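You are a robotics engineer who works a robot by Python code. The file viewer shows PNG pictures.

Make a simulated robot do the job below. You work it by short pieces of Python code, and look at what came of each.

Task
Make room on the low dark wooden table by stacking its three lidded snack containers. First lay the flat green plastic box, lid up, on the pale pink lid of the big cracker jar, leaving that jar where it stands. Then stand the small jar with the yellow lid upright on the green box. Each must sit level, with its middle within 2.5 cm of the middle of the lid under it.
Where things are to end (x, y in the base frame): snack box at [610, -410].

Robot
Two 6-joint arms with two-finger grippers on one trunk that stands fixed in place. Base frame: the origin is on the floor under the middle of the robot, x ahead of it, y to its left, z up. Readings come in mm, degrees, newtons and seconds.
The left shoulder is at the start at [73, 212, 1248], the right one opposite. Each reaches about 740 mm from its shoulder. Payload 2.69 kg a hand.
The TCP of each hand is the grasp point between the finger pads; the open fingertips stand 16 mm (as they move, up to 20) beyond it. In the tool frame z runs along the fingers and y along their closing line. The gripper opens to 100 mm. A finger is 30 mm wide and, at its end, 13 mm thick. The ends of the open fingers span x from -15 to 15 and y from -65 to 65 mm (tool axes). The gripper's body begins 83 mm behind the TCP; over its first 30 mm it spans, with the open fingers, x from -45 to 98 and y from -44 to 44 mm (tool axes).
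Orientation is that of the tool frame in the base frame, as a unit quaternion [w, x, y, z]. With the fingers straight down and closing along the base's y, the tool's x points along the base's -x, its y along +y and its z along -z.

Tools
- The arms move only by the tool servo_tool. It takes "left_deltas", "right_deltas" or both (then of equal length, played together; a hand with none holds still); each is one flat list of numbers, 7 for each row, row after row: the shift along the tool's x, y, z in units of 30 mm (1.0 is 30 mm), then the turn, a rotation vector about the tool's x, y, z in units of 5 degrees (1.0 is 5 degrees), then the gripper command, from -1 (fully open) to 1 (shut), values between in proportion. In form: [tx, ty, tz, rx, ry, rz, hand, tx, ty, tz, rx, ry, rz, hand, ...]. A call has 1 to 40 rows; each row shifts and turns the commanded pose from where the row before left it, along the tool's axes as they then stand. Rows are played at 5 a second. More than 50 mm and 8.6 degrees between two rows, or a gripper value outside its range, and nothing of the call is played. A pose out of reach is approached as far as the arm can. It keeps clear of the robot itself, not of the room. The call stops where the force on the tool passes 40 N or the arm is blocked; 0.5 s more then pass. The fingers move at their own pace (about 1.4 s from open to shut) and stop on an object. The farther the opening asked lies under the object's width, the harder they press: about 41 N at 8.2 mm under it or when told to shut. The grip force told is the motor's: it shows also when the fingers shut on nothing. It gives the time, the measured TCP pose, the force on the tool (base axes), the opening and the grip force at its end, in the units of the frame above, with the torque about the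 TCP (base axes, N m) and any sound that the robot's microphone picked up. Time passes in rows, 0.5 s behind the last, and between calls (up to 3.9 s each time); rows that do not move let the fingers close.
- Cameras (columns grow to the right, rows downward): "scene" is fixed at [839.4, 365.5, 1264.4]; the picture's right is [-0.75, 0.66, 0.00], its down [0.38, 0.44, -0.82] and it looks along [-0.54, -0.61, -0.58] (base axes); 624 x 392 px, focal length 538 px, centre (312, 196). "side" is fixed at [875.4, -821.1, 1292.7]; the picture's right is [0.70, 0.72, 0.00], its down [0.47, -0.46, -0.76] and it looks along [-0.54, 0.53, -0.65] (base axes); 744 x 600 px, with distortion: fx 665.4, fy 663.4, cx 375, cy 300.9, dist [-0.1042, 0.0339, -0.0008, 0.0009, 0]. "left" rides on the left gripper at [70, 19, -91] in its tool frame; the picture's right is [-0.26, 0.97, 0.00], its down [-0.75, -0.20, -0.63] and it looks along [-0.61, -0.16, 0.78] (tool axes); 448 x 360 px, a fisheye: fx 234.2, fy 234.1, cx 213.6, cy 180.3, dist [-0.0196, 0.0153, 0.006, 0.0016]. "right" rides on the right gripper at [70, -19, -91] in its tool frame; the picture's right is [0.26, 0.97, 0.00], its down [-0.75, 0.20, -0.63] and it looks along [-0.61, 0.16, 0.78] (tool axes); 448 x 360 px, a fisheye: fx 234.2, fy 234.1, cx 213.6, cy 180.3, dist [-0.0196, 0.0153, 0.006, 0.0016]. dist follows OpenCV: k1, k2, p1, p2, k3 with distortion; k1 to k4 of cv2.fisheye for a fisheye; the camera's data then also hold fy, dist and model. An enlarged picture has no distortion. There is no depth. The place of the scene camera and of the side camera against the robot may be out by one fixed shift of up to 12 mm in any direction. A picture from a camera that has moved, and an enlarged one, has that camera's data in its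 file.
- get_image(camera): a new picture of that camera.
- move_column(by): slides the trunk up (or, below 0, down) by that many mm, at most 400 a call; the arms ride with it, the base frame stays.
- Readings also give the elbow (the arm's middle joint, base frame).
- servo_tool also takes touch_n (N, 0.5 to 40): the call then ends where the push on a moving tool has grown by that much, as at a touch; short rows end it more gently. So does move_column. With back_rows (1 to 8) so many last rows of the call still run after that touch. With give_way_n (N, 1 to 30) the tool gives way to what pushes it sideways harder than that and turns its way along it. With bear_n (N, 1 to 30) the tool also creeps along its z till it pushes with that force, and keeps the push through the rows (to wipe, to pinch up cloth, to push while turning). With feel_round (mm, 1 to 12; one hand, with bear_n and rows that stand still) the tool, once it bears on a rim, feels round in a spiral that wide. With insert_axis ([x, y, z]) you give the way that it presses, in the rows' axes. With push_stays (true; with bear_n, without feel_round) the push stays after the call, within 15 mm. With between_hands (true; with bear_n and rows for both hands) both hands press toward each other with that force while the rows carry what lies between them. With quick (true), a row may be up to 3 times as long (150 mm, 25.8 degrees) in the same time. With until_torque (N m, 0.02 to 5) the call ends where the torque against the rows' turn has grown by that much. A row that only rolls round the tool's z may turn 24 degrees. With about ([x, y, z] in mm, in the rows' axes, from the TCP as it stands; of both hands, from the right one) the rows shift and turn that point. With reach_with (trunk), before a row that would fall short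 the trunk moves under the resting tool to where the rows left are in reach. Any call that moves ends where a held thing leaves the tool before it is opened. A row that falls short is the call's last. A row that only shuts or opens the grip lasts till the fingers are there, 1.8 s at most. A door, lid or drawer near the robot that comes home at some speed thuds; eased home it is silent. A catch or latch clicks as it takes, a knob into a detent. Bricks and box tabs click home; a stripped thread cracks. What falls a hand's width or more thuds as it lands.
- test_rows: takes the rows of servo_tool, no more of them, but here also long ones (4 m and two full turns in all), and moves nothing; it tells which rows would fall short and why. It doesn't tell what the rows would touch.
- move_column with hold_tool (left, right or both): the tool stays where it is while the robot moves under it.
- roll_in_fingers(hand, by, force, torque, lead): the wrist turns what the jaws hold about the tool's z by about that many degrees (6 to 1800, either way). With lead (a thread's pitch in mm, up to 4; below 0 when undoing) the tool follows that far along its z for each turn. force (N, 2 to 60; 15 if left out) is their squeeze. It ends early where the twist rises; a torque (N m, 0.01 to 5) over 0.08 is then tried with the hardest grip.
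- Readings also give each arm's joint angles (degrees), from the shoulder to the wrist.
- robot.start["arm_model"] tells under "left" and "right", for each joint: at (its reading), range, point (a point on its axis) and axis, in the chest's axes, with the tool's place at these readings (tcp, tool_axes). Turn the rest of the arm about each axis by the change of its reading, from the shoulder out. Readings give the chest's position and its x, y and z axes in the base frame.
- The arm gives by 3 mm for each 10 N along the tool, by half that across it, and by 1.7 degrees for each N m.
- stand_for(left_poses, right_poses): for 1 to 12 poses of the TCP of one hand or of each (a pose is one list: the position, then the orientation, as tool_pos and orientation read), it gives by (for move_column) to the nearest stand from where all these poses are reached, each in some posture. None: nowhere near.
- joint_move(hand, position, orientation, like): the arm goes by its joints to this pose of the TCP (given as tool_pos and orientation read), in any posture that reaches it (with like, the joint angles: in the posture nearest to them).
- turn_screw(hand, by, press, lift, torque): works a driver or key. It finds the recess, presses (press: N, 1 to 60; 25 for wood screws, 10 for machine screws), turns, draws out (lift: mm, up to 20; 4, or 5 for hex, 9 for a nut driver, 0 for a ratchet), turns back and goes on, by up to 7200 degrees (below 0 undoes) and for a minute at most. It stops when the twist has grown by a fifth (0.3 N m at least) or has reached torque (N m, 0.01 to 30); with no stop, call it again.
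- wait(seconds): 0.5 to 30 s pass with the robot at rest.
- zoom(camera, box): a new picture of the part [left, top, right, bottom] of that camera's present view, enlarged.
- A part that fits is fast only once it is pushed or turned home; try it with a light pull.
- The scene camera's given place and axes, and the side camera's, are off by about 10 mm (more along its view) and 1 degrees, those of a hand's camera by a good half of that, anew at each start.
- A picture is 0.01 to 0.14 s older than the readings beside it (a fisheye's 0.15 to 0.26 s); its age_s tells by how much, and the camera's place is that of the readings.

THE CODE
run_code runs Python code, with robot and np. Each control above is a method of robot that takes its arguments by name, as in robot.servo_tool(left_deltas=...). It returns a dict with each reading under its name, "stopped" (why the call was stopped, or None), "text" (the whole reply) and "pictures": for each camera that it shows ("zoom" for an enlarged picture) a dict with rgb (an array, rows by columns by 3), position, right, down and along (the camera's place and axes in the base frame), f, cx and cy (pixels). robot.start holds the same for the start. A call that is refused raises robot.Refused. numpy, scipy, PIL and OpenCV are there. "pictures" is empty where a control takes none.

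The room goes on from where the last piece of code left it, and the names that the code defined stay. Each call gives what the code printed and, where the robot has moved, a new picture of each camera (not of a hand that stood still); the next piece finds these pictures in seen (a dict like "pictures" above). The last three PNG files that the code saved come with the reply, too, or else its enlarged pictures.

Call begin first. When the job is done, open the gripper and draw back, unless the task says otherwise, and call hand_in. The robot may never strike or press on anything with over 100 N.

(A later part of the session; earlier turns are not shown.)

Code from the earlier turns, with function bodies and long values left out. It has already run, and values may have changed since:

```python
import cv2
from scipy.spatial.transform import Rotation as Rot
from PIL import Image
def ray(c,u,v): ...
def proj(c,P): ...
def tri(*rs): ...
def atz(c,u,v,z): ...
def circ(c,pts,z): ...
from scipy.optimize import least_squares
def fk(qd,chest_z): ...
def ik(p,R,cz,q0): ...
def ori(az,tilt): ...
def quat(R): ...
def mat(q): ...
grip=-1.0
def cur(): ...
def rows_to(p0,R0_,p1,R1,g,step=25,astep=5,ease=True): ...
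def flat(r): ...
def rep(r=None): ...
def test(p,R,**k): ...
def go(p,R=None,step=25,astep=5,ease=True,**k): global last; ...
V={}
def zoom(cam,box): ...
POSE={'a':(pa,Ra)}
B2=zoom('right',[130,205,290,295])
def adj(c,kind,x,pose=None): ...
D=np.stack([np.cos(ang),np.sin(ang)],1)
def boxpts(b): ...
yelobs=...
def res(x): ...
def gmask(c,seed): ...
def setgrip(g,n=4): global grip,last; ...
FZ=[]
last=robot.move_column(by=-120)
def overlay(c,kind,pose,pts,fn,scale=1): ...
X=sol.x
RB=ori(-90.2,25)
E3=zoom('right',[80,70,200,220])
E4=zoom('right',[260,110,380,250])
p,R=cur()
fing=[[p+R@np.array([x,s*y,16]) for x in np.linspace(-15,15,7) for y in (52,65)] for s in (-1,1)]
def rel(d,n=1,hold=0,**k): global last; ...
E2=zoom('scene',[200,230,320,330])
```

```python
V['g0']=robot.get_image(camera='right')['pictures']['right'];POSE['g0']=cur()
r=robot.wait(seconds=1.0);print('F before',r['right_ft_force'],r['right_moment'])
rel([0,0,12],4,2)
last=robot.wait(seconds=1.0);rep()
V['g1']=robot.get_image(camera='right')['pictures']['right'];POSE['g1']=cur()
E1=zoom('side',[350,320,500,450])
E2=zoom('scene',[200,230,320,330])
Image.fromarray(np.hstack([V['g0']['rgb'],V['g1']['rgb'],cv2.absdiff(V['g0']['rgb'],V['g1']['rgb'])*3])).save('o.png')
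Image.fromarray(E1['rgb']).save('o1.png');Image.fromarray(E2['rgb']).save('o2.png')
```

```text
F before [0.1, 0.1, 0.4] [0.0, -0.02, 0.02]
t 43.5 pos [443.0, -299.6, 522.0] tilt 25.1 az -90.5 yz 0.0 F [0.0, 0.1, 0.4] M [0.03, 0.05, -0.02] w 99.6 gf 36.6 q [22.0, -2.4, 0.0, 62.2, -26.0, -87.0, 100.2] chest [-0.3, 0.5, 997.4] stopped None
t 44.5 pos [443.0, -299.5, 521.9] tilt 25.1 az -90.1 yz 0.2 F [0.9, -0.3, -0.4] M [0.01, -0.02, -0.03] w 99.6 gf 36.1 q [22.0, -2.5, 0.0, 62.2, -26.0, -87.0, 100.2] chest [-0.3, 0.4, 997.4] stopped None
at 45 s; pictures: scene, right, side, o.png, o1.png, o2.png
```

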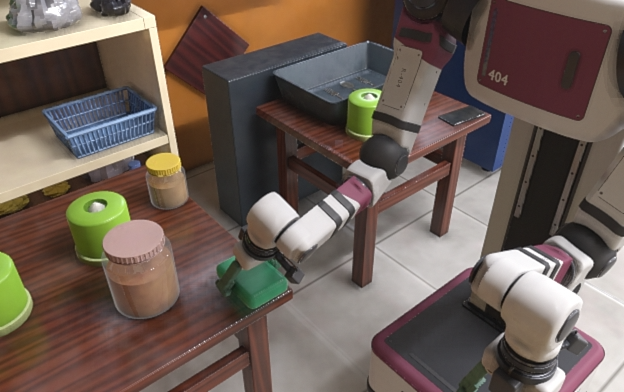

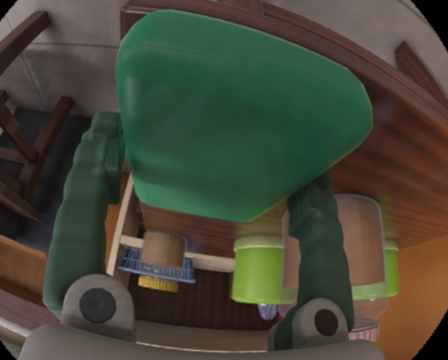

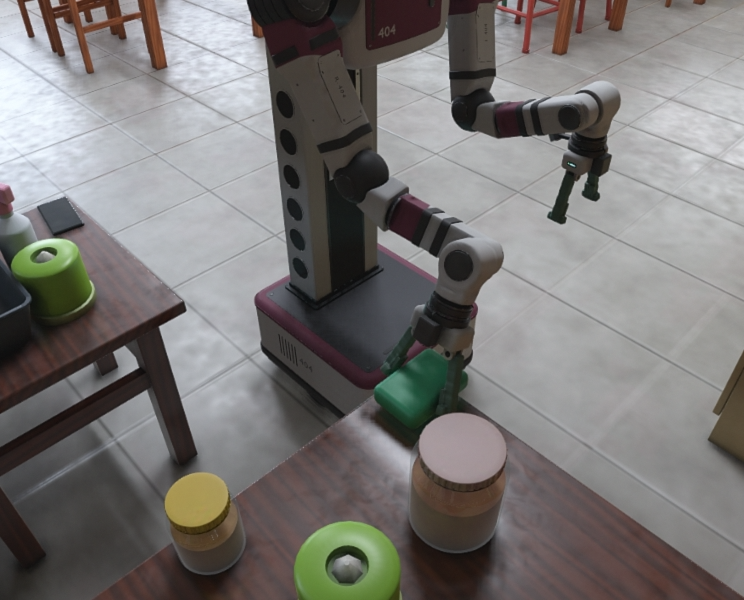

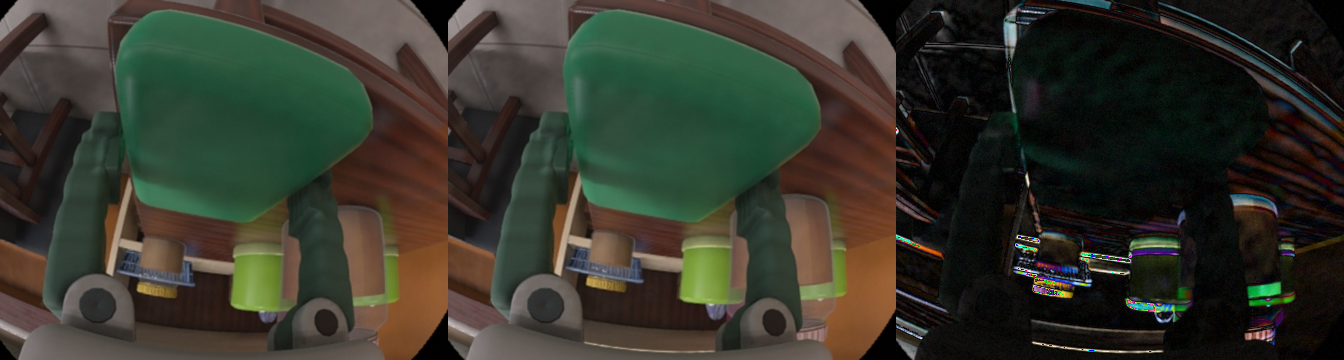

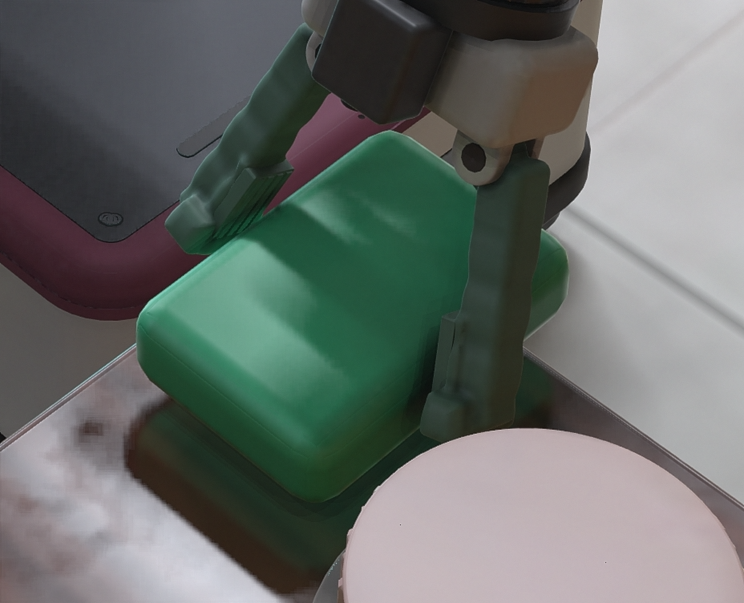

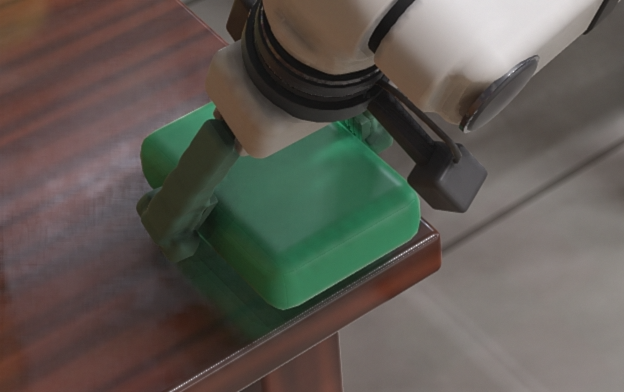

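```python
RG=POSE['g0'][1]
def yawed(R,a): return Rot.from_euler('z',a,degrees=True).as_matrix()@R
test([443,-298,600],RG,step=12)
go([443,-298,600],RG,step=12)
test([468,-312,695],yawed(RG,18),step=12,astep=2.5)
go([468,-312,695],yawed(RG,18),step=12,astep=2.5)
V['g2']=robot.get_image(camera='right')['pictures']['right'];POSE['g2']=cur()
Image.fromarray(np.hstack([V['g2']['rgb'],cv2.addWeighted(V['g0']['rgb'],.5,V['g2']['rgb'],.5,0)])).save('o.png')
test([610.5,-412,695],yawed(RG,28),step=12,astep=2.5)
```

```text
every row is in reach
t 46.7 pos [441.4, -298.2, 599.2] tilt 25.3 az -90.7 yz -0.0 F [0.7, -0.1, -0.2] M [0.02, 0.02, -0.02] w 99.6 gf 35.9 q [22.7, -2.9, 0.0, 79.8, -27.4, -103.7, 92.1] chest [-0.3, 0.5, 997.4] stopped None
every row is in reach
t 49.5 pos [469.6, -311.2, 694.6] tilt 25.1 az -72.1 yz 0.2 F [0.0, -0.6, -0.2] M [-0.02, -0.04, 0.05] w 99.6 gf 36.0 q [28.6, 2.4, 0.0, 94.7, -22.9, -115.2, 68.6] chest [-0.3, 0.5, 997.4] stopped None
every row is in reach
at 50 s; pictures: scene, right, side, o.png
```

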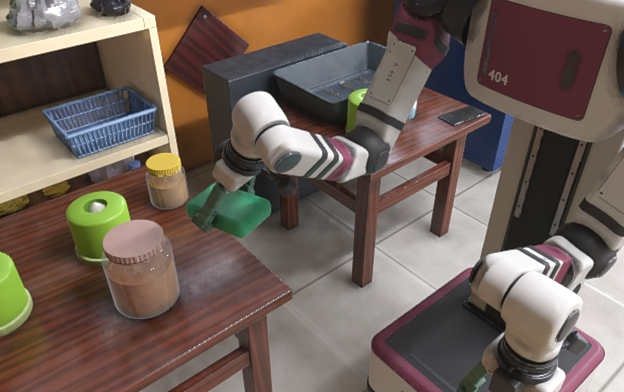

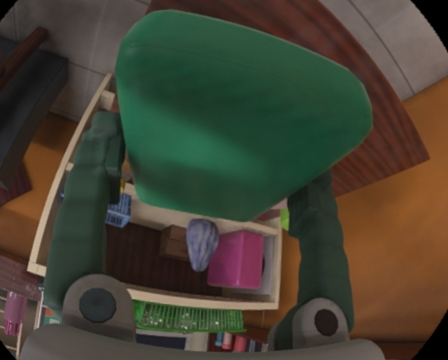

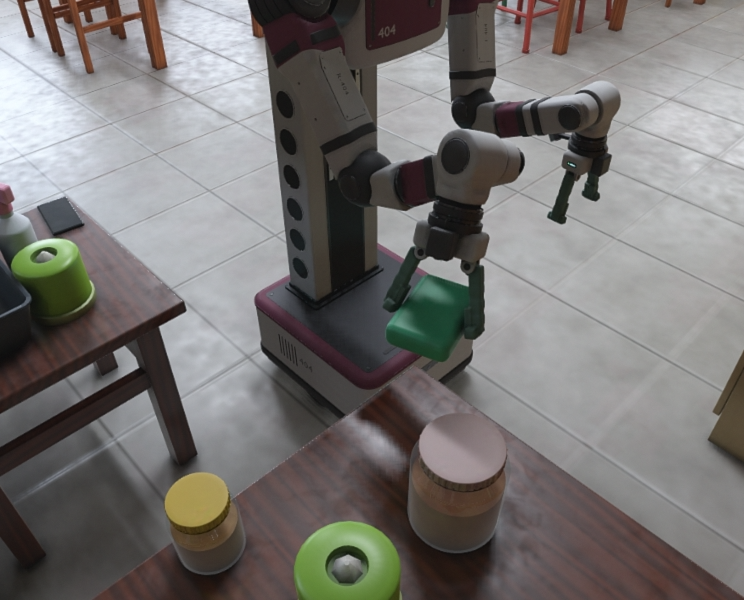

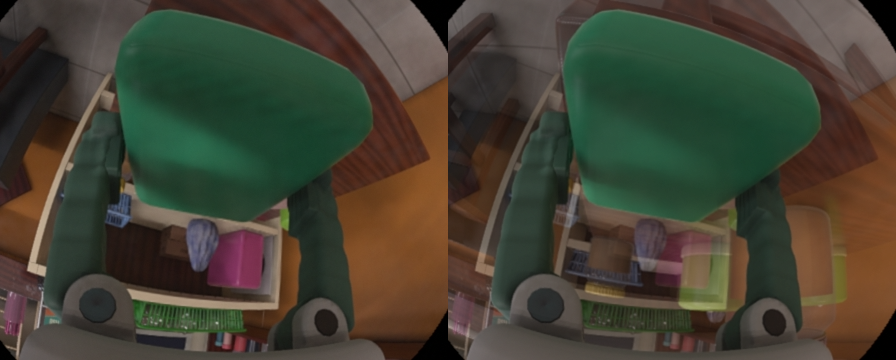

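```python
RP=yawed(RG,28)
go([610.5,-412,695],RP,step=12,astep=2.5)
last=robot.wait(seconds=0.5);rep()
G1=zoom('side',[385,350,545,520]);G2=zoom('scene',[70,160,210,300]);POSE['h']=cur()
def circle3(c,r,z,n=60):
    th=np.linspace(0,2*np.pi,n);return np.stack([c[0]+r*np.cos(th),c[1]+r*np.sin(th),np.full(n,z)],1)
bx=X[18:27].copy();bx[0]+=1.0
pg,Rg=POSE['g0'];BT=(boxpts(bx)-pg)@Rg
p,R=cur();pts=[BT@R.T+p,circle3(X[27:29],X[30],X[29])]
print('box centre now',pts[0].mean(0),'bottom',pts[0][:,2].min())
overlay(G1,'side',None,pts,'o1.png',1);overlay(G2,'scene',None,pts,'o2.png',2)
```

```text
t 53.6 pos [609.1, -411.7, 695.5] tilt 25.0 az -63.1 yz -0.2 F [-0.1, -0.3, -0.8] M [-0.04, 0.01, -0.01] w 99.6 gf 36.8 q [55.0, 20.2, 0.0, 37.5, -3.2, -81.3, 62.3] chest [-0.3, 0.4, 997.4] stopped None
t 54.1 pos [609.2, -411.5, 695.6] tilt 25.0 az -63.1 yz -0.2 F [0.3, -0.5, 0.4] M [0.01, 0.04, -0.02] w 99.6 gf 36.3 q [55.0, 20.2, 0.0, 37.5, -3.2, -81.3, 62.4] chest [-0.2, 0.4, 997.4] stopped None
box centre now [ 607.61 -408.77  680.86] bottom 664.330491165625
at 54 s; pictures: scene, right, side, o1.png, o2.png
```

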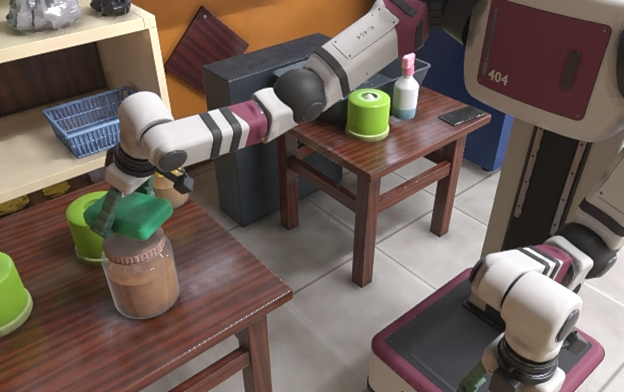

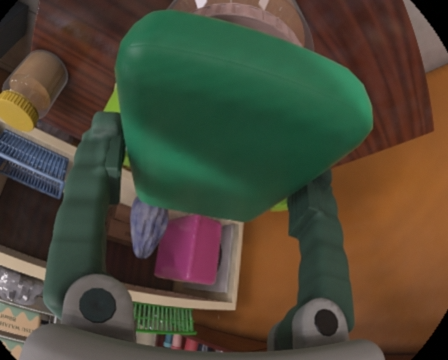

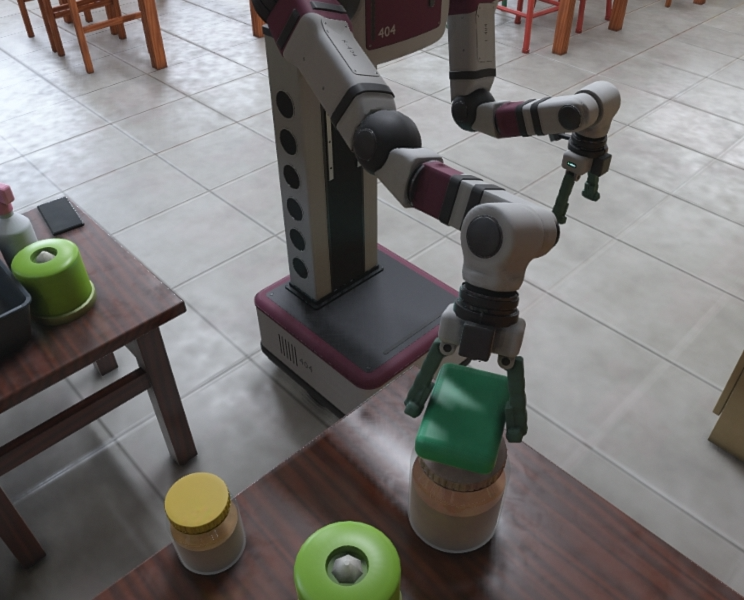

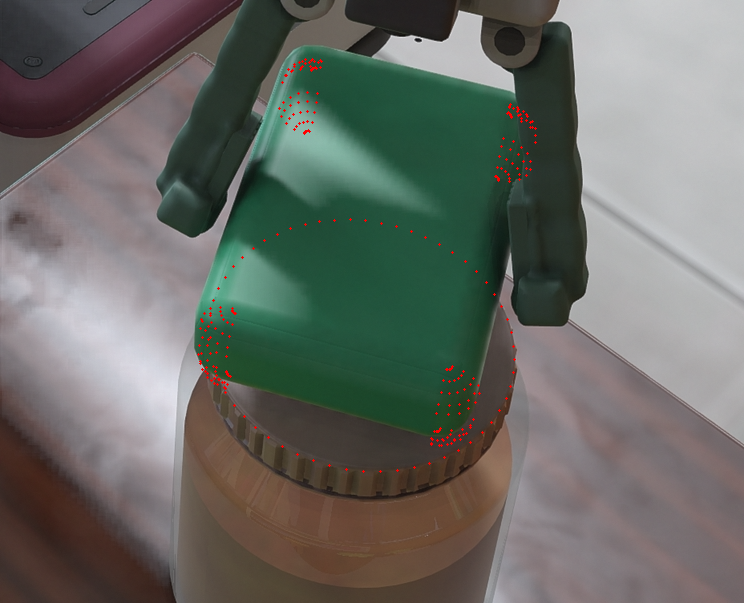

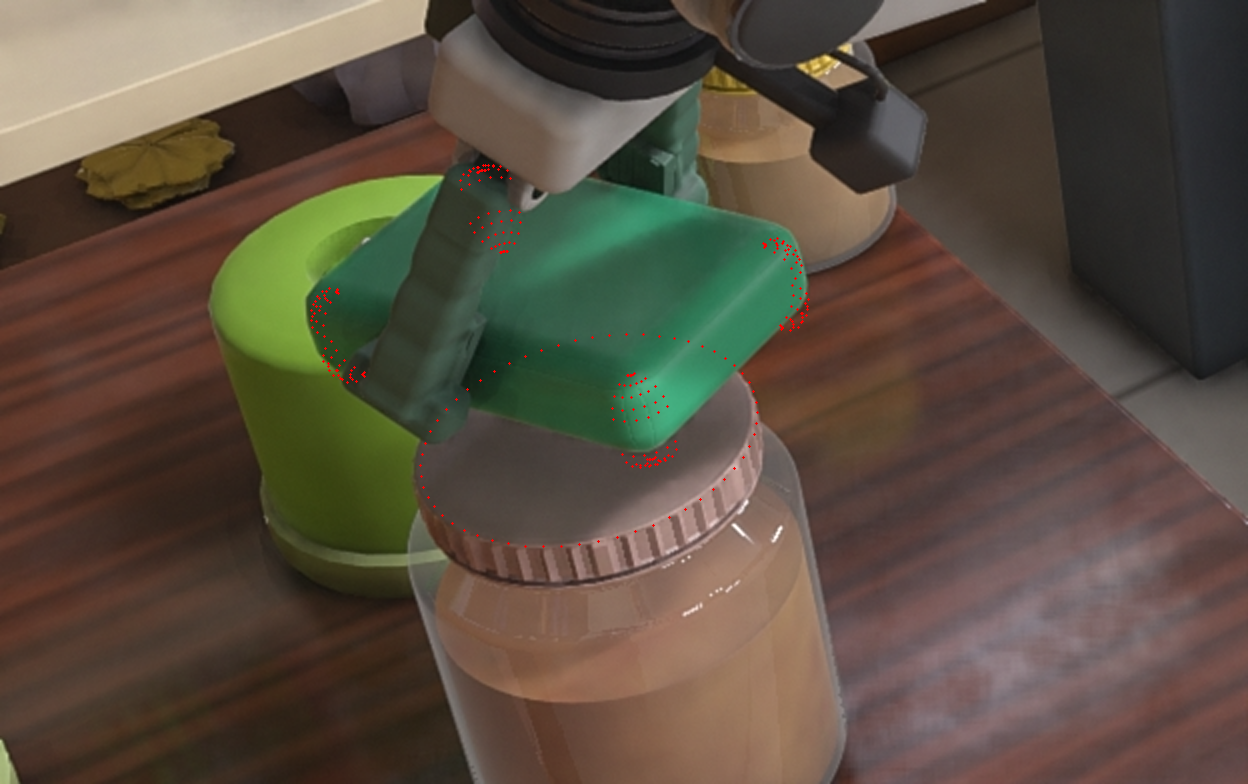

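```python
test([610.5,-412,652],RP,step=6)
rel([1,-0.3,-22],5,1,touch_n=4)
if not last['stopped']:
    rel([0,0,-22],18,0,touch_n=2.5)
G1=zoom('side',[385,360,545,530]);G2=zoom('scene',[70,170,210,300])
```

```text
every row is in reach
t 55.6 pos [610.9, -411.9, 674.5] tilt 25.0 az -63.1 yz -0.2 F [0.0, -0.3, 0.0] M [-0.04, -0.02, 0.01] w 99.6 gf 36.5 q [56.7, 19.4, 0.0, 28.7, -4.0, -74.3, 63.4] chest [-0.2, 0.4, 997.4] stopped None
t 59.2 pos [612.5, -411.3, 658.6] tilt 25.0 az -62.8 yz -0.0 F [0.6, 0.8, 1.1] M [0.04, -0.06, 0.02] w 99.6 gf 35.9 q [59.4, 18.8, 0.0, 19.1, -4.6, -67.3, 64.6] chest [-0.4, 0.5, 997.4] stopped stopped in row 15 (right hand): the force on the tool changed by as much as was asked; the commanded pose now lies on the row's line, as far along as the tool got
at 59 s; pictures: scene, right, side, 091_zoom.png, 092_zoom.png
```

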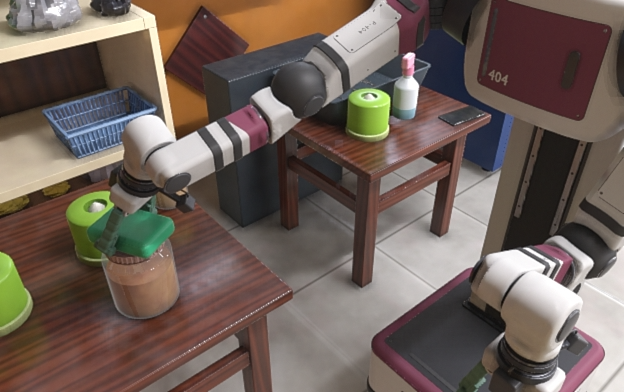

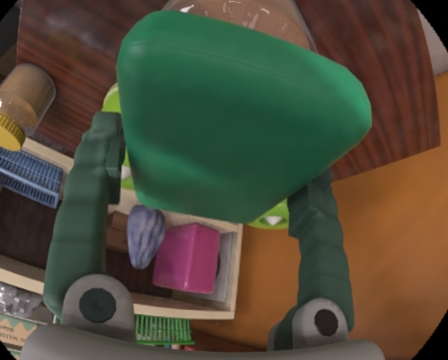

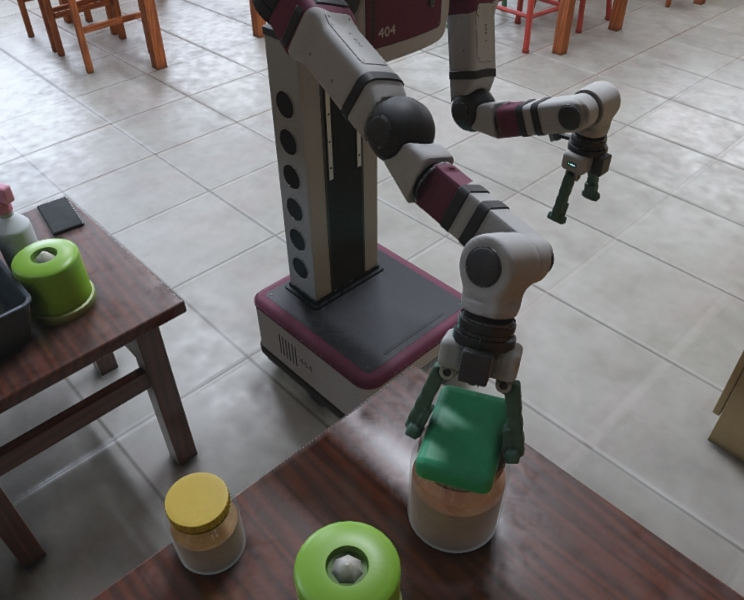

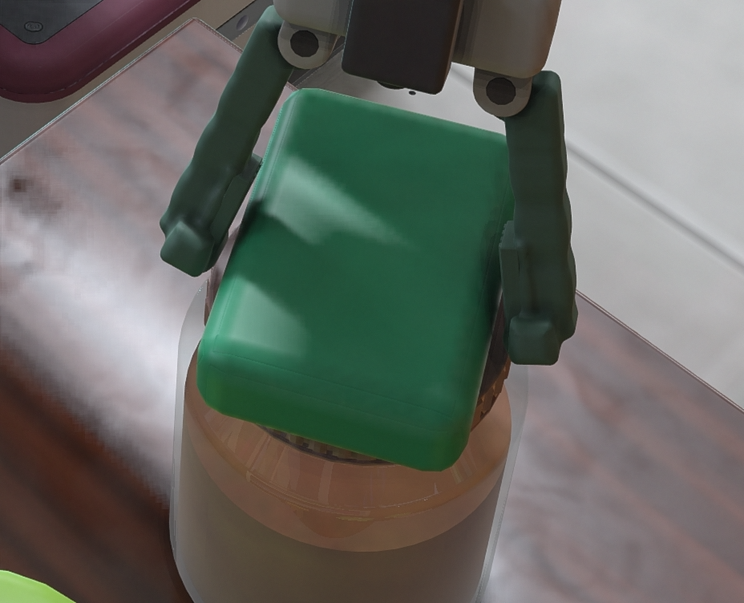

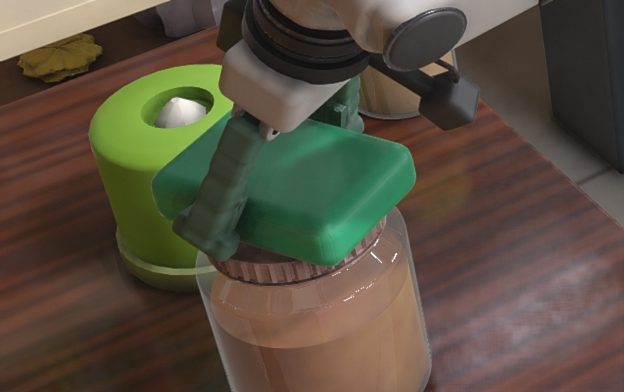

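```python
setgrip(-1,5)
p,R=cur()
rel(-R[:,2]*10,8,2)
G3=zoom('side',[385,360,545,530]);G4=zoom('scene',[70,170,210,300])
```

```text
t 60.3 pos [610.7, -412.2, 658.7] tilt 25.0 az -62.8 yz 0.0 F [0.2, 0.8, 0.6] M [0.01, 0.0, 0.01] w 99.9 gf 0.0 q [58.2, 18.8, 0.0, 21.8, -4.5, -68.7, 64.4] chest [-0.4, 0.5, 997.4] stopped None
t 62.4 pos [609.4, -406.9, 668.0] tilt 25.0 az -62.8 yz -0.0 F [0.1, 0.1, -0.3] M [-0.02, -0.02, -0.06] w 99.9 gf 0.1 q [55.5, 18.7, 0.0, 30.2, -4.4, -74.5, 64.1] chest [-0.3, 0.5, 997.4] stopped None
at 62 s; pictures: scene, right, side, 096_zoom.png, 097_zoom.png
```

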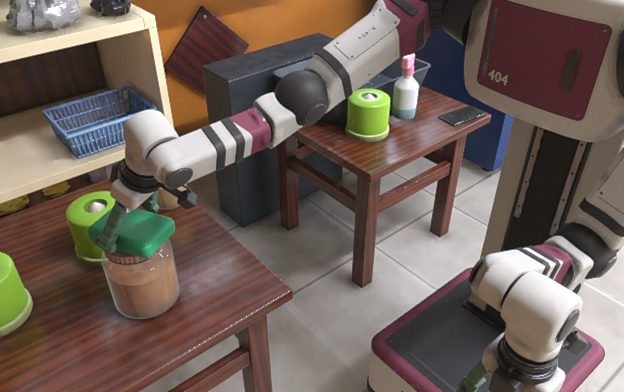

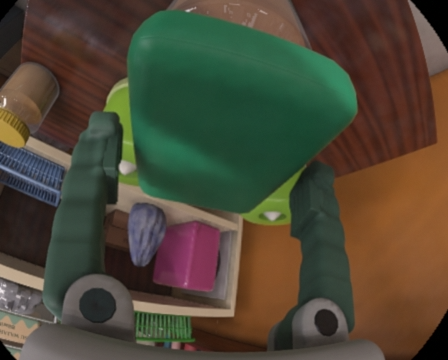

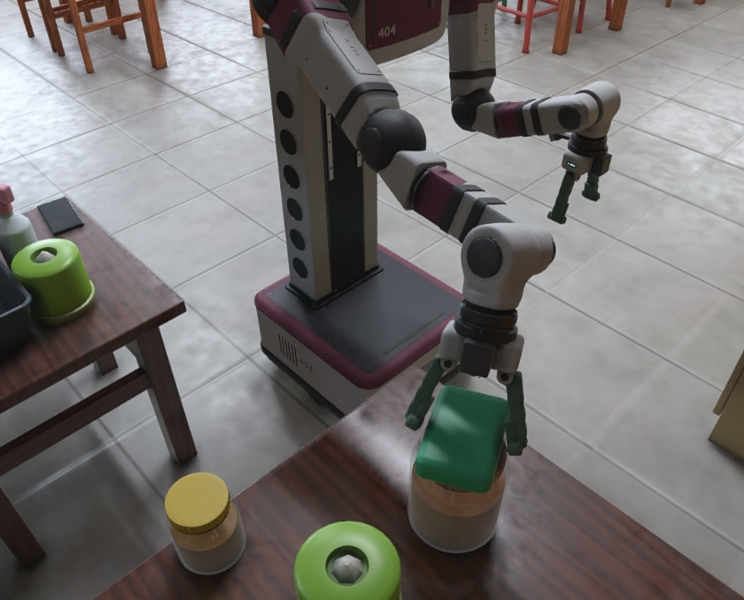

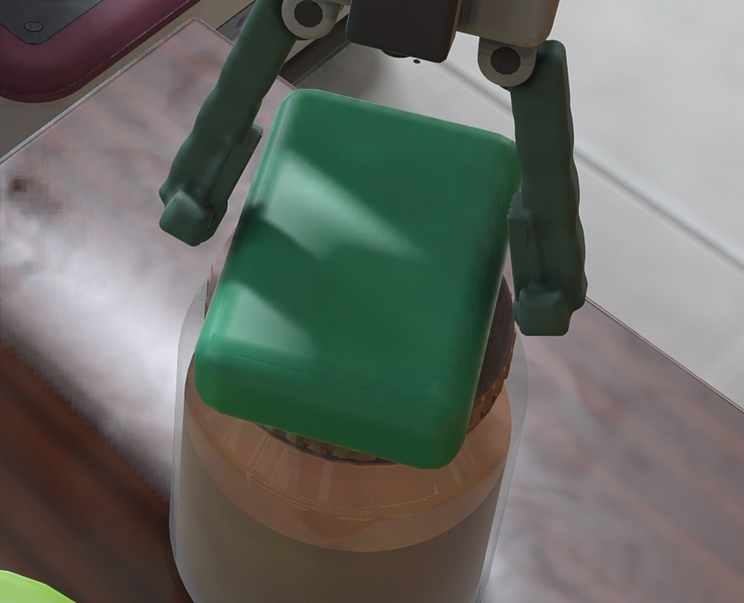

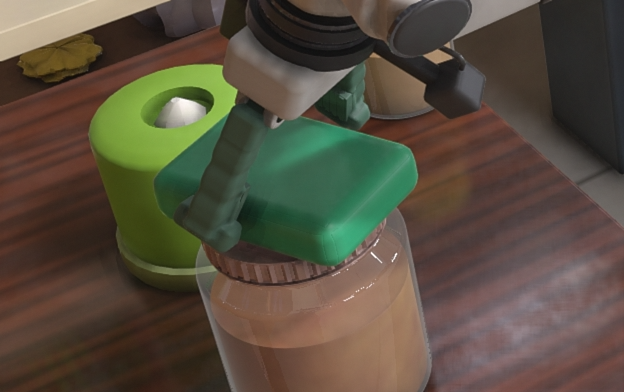

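```python
p,R=cur()
go(p-R[:,2]*50+[0,0,10],R,step=12)
test([520,-430,760],ori(-55,25))
go([520,-430,760],ori(-55,25),step=20)
test([400,-590,700],ori(-53,18))
go([400,-590,700],ori(-53,18),step=20)
V['j']=robot.get_image(camera='right')['pictures']['right'];POSE['j']=cur()
u,v=proj(V['j'],[[421,-670,550]])[0];print(u,v)
J1=zoom('right',[int(u-80),int(v-75),int(u+80),int(v+85)])
H1=zoom('side',[385,360,545,530]);H2=zoom('scene',[70,170,210,300])
```

```text
t 64.1 pos [599.9, -388.8, 722.7] tilt 25.0 az -62.8 yz -0.0 F [0.0, -0.9, -0.1] M [0.02, -0.01, -0.06] w 99.9 gf 0.1 q [51.7, 18.7, 0.0, 52.5, -4.2, -92.8, 62.7] chest [-0.3, 0.5, 997.4] stopped None
every row is in reach
t 65.9 pos [518.2, -431.1, 760.2] tilt 25.2 az -54.6 yz 0.0 F [-0.1, 0.4, -0.9] M [-0.01, -0.01, 0.02] w 99.9 gf 0.1 q [34.9, 29.9, 0.0, 90.9, 8.9, -111.5, 55.2] chest [-0.5, 0.3, 997.4] stopped None
every row is in reach
t 68.8 pos [399.1, -589.5, 700.0] tilt 17.8 az -53.8 yz -0.2 F [0.1, -0.7, -0.1] M [-0.03, -0.02, -0.01] w 99.9 gf 0.1 q [8.1, 61.6, 0.0, 88.3, 47.1, -86.6, 53.8] chest [-0.5, 0.2, 997.4] stopped None
181.80719377916722 99.64894734790302
at 69 s; pictures: scene, right, side, 105_zoom.png, 106_zoom.png, 107_zoom.png
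```

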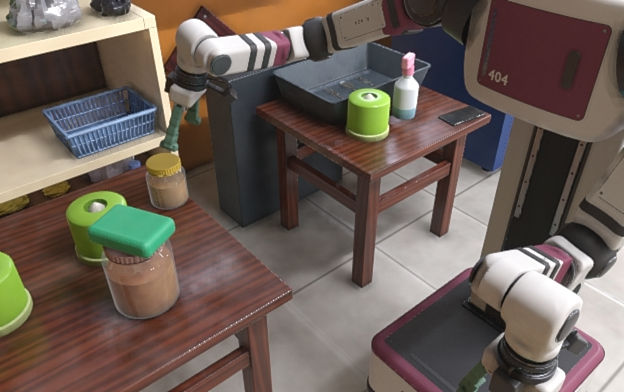

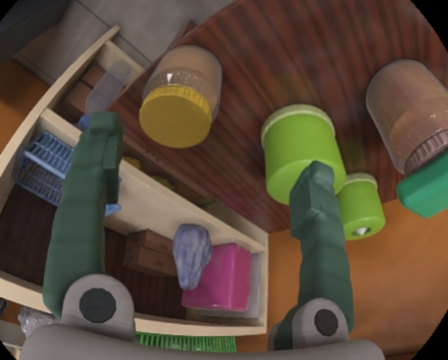

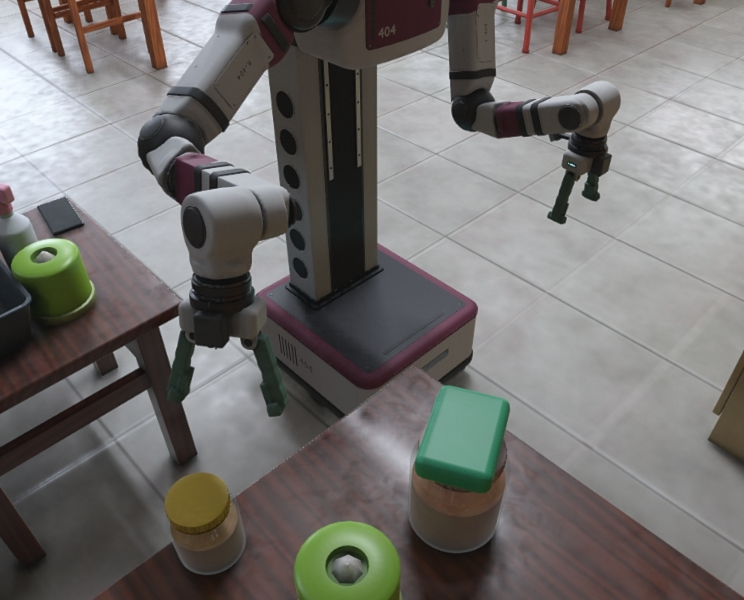

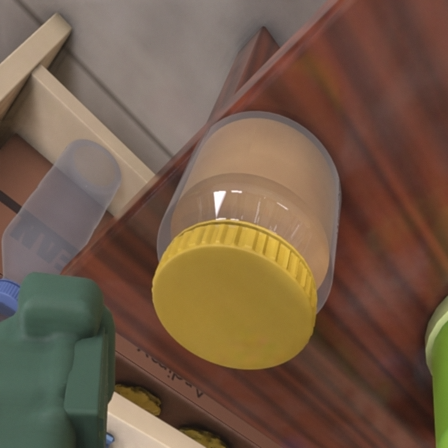

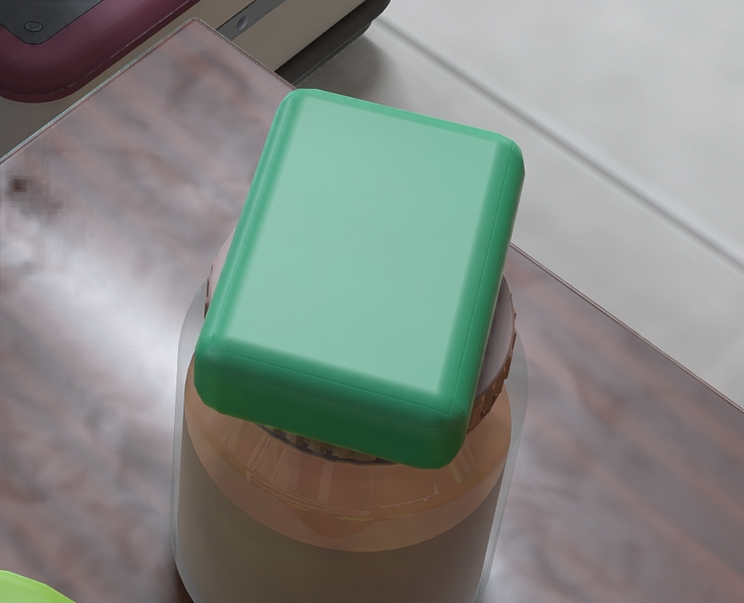

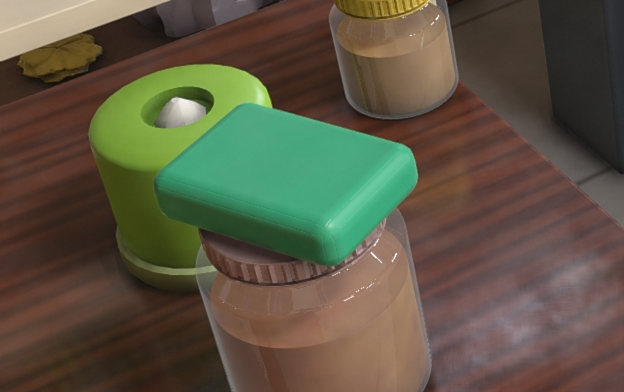

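```python
yelobs.append((J1,'h','j',[(153,292),(220,245),(313,320),(252,368),(180,255),(290,280)]))
box2views=[(H1,'side',None,(350,250)),(H2,'scene',None,(280,170))]
box2obs=[(gmask(c,s)@D.T).max(0)+.5 for c,k,p,s in box2views]
def res2(x):
    r=[res(x[:38])]
    b=x[18:27].copy();h=b[6]-b[5];b[0:3]=x[38:41];b[5]=x[29];b[6]=x[29]+h
    bp=boxpts(b)
    for (c,k,p,s),ob in zip(box2views,box2obs):
        cc=adj(c,k,x,p);sc=np.linalg.norm(cc['position']-bp.mean(0))/c['f']
        r.append(((proj(cc,bp)@D.T).max(0)-ob)*sc/1.5)
    r.append([(x[29]-x[23]-148.5)/1.0])
    c,(pp,RR),w=FZ[3]
    return np.concatenate(r)
sol=least_squares(res2,np.r_[X[:38],609,-409,27],loss='soft_l1');X=sol.x
sd=np.sqrt(np.diag(np.linalg.inv(sol.jac.T@sol.jac)))
print('cost',sol.cost,len(sol.fun),np.abs(sol.fun).max())
for n,a,b in (('hand',0,6),('side',6,12),('scene',12,18),('box',18,27),('pink',27,31),('yel',31,35),('corner',35,38),('box2',38,41)): print(n,X[a:b],sd[a:b])
J2=zoom('scene',[130,140,205,220])
yc=X[31:33];yt=X[33]
prof=[(X[34],yt),(X[34],yt-14),(45,yt-32),(45,X[23]+3)]
cs=[circle3(yc,r,z,80) for r,z in prof]
overlay(J2,'scene',None,cs,'o1.png',2);overlay(B2,'h','b',cs,'o2.png',2);overlay(J1,'h','j',cs,'o3.png',2)
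```

```text
cost 38.63551422393927 299 2.9990591393935766
hand [-0.09 -1.5   0.64  0.05  0.25 -0.01] [1.15 1.29 2.09 0.2  0.18 0.15]
side [  8.49  -1.91 -11.49  -0.19  -0.    -0.09] [4.88 4.36 4.56 0.27 0.33 0.24]
scene [ 5.27 -0.24 -7.47  0.34 -0.24  1.06] [6.11 3.71 5.81 0.27 0.33 0.24]
box [ 441.26 -295.5    -0.28   88.82  129.05  477.17  513.65   11.22   12.84] [0.67 0.54 0.34 0.96 1.24 2.39 2.24 1.33 1.77]
pink [ 609.81 -410.71  628.16   52.56] [1.08 1.01 2.1  0.41]
yel [ 421.15 -672.84  587.66   37.83] [1.12 1.55 2.14 0.4 ]
corner [ 382.6  -244.42  474.26] [1.02 0.96 2.7 ]
box2 [ 608.64 -410.06   26.92] [1.19 1.18 0.54]
at 69 s; pictures: o1.png, o2.png, o3.png
```

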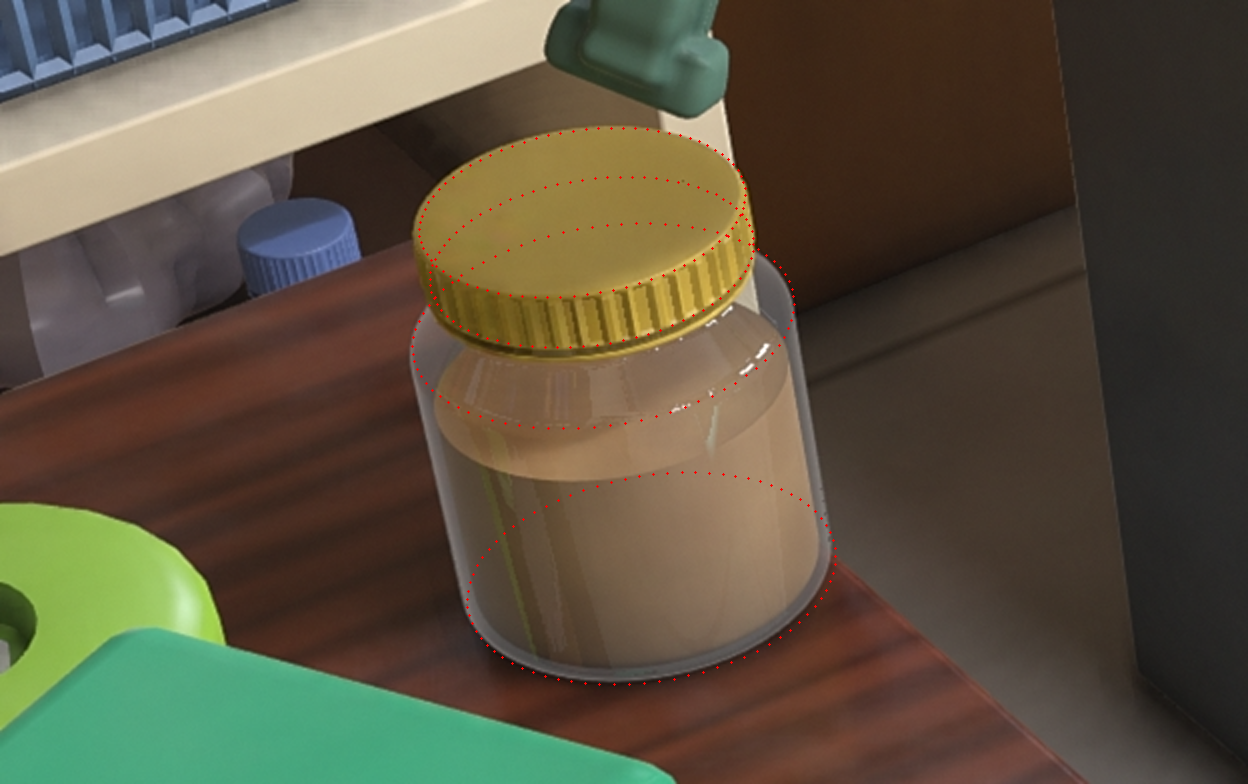

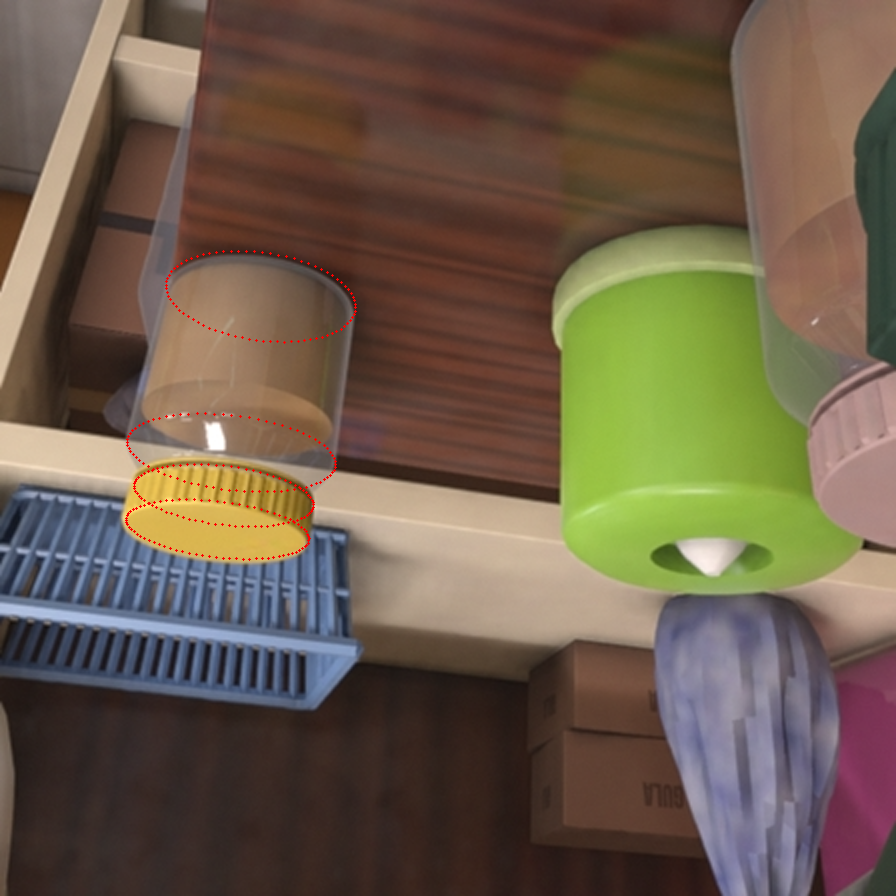

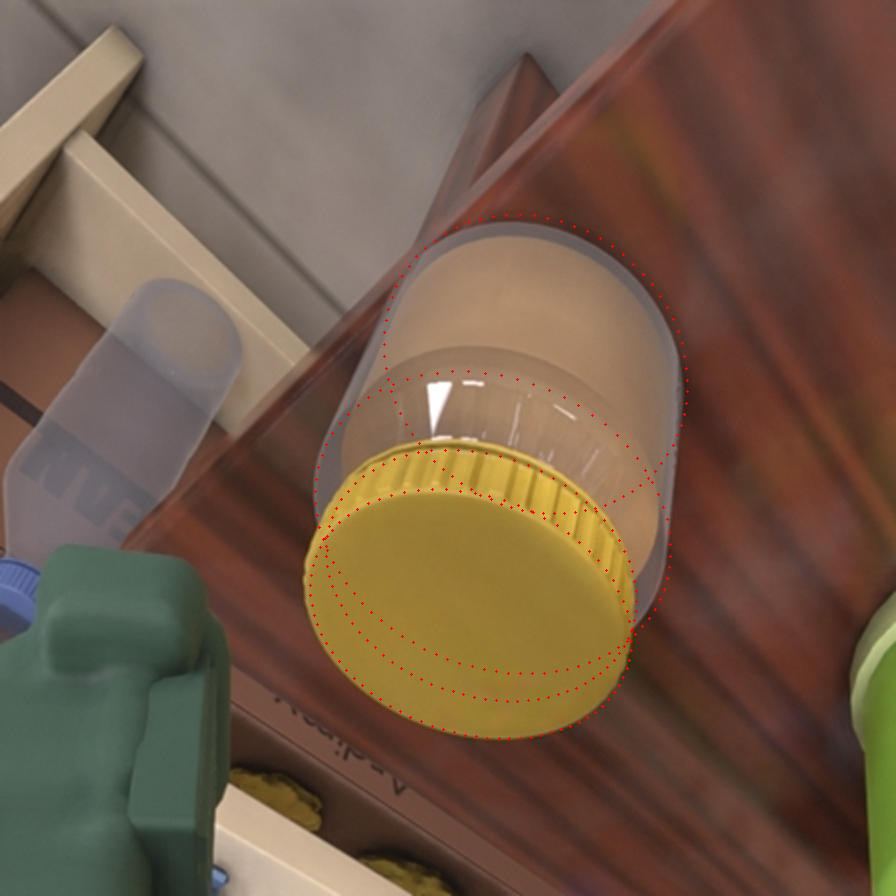

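```python
q=last['right_joint angles']
for cz,p,az in [(917,[399,-590,700],-53),(917,[410,-660,650],-53),(917,[420,-671,588],-53),(917,[420,-671,620],-53),(1100,[420,-671,803],-53),(1100,[520,-540,803],-40),(1100,[608,-410,803],-25),(1100,[608,-410,772],-25)]:
    q,e=ik(np.array(p,float),ori(az,20),cz,q);print(cz,p,q.round(0),round(e,1),fk(q,cz)[2][3].round(0))
last=robot.move_column(by=-80,hold_tool='right');rep();print(last['left_tool_pos'])
RJ=ori(-53,20)
test([411,-659,640],RJ)
go([411,-659,640],RJ,step=12)
V['k']=robot.get_image(camera='right')['pictures']['right'];POSE['k']=cur()
K1=zoom('right',[100,10,320,210])
overlay(K1,'h','k',cs,'o1.png',2)
```

```text
917 [399, -590, 700] [  6.  76.   0.  97.  59. -88.  61.] 0.0 [ 115. -490.  851.]
917 [410, -660, 650] [ 18.  65.   0.  68.  49. -82.  38.] 0.0 [ 163. -467.  814.]
917 [420, -671, 588] [ 27.  56.   0.  47.  41. -71.  28.] 0.0 [ 203. -440.  793.]
917 [420, -671, 620] [ 25.  60.   0.  54.  43. -77.  31.] 0.0 [ 192. -450.  803.]
1100 [420, -671, 803] [ 25.  60.   0.  54.  43. -77.  31.] 0.0 [ 192. -450.  986.]
1100 [520, -540, 803] [ 34.  44.   0.  65.  29. -87.  32.] 0.0 [ 246. -392.  951.]
1100 [608, -410, 803] [ 48.  27.   0.  54.  16. -85.  23.] 0.0 [ 314. -305.  959.]
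1100 [608, -410, 772] [ 48.  25.   0.  48.  15. -78.  22.] 0.0 [ 313. -299.  954.]
t 70.5 pos [401.6, -589.8, 700.6] tilt 17.9 az -53.8 yz -0.2 F [-0.2, -0.1, -0.6] M [-0.02, -0.01, 0.01] w 99.9 gf 0.0 q [9.0, 74.3, 0.0, 94.9, 59.6, -91.0, 59.2] chest [-0.5, -0.6, 919.8] stopped None
[373.4, 211.4, 509.9]
every row is in reach
t 72.8 pos [410.5, -658.3, 640.8] tilt 19.7 az -53.3 yz -0.1 F [-0.5, 0.3, 0.3] M [-0.01, 0.01, -0.01] w 99.9 gf 0.1 q [17.9, 63.5, 0.0, 67.0, 48.1, -80.6, 38.1] chest [-0.4, -0.6, 919.8] stopped None
at 73 s; pictures: scene, right, left, side, o1.png
```

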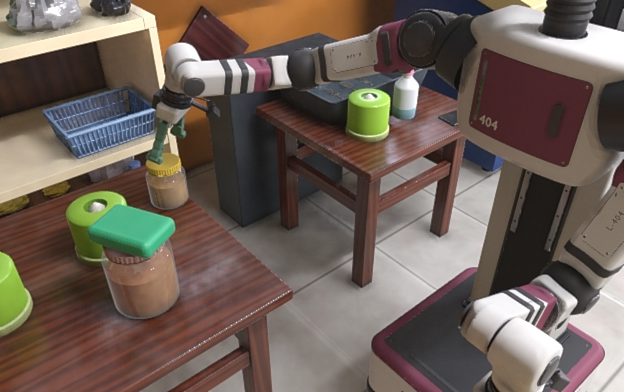

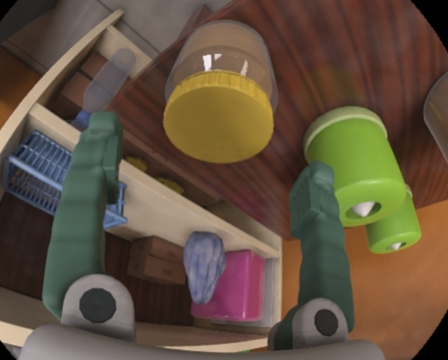

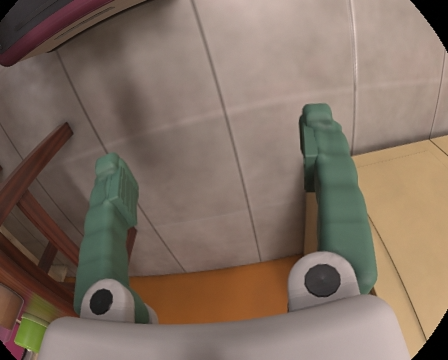

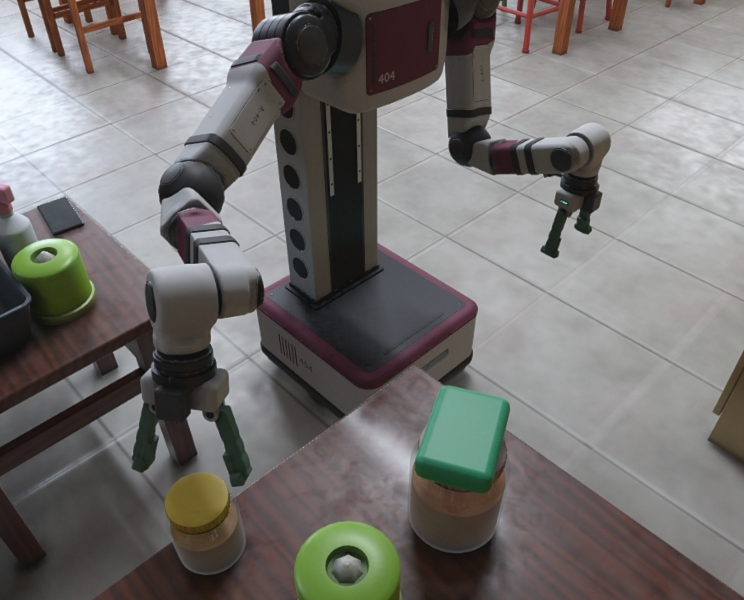

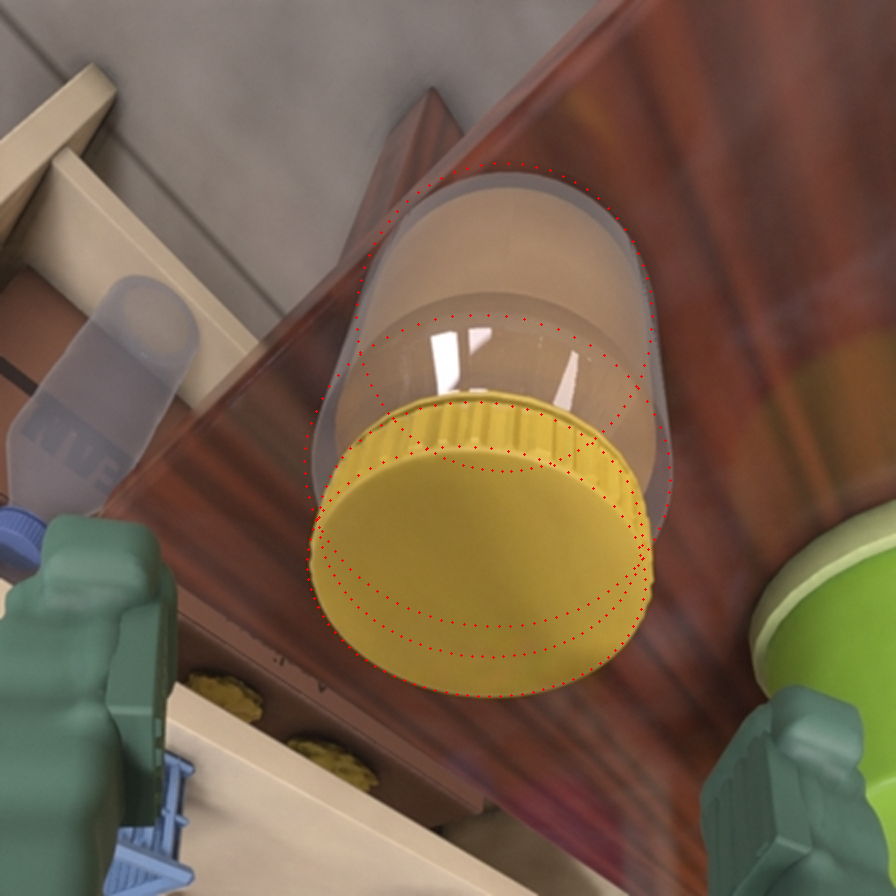

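```python
go([420.3,-671,615],RJ,step=8)
go([420.3,-671,589.5],RJ,step=6,touch_n=3)
POSE['l']=cur()
L1=zoom('side',[125,430,285,590]);L2=zoom('scene',[125,120,215,220]);L3=zoom('right',[70,10,370,260])
```

```text
t 74.5 pos [419.4, -670.0, 613.8] tilt 20.1 az -53.1 yz -0.0 F [0.0, -0.6, 0.7] M [0.0, 0.03, 0.03] w 99.9 gf 0.2 q [24.4, 58.9, 0.0, 53.6, 43.2, -75.4, 30.7] chest [-0.5, -0.5, 919.8] stopped None
t 76.2 pos [420.5, -671.9, 588.2] tilt 20.1 az -53.1 yz -0.0 F [0.0, -0.2, 0.5] M [0.02, 0.01, -0.02] w 99.9 gf 0.1 q [26.6, 56.1, 0.0, 46.8, 41.0, -71.0, 27.6] chest [-0.4, -0.6, 919.8] stopped None
at 76 s; pictures: scene, right, side, 118_zoom.png, 119_zoom.png, 120_zoom.png
```

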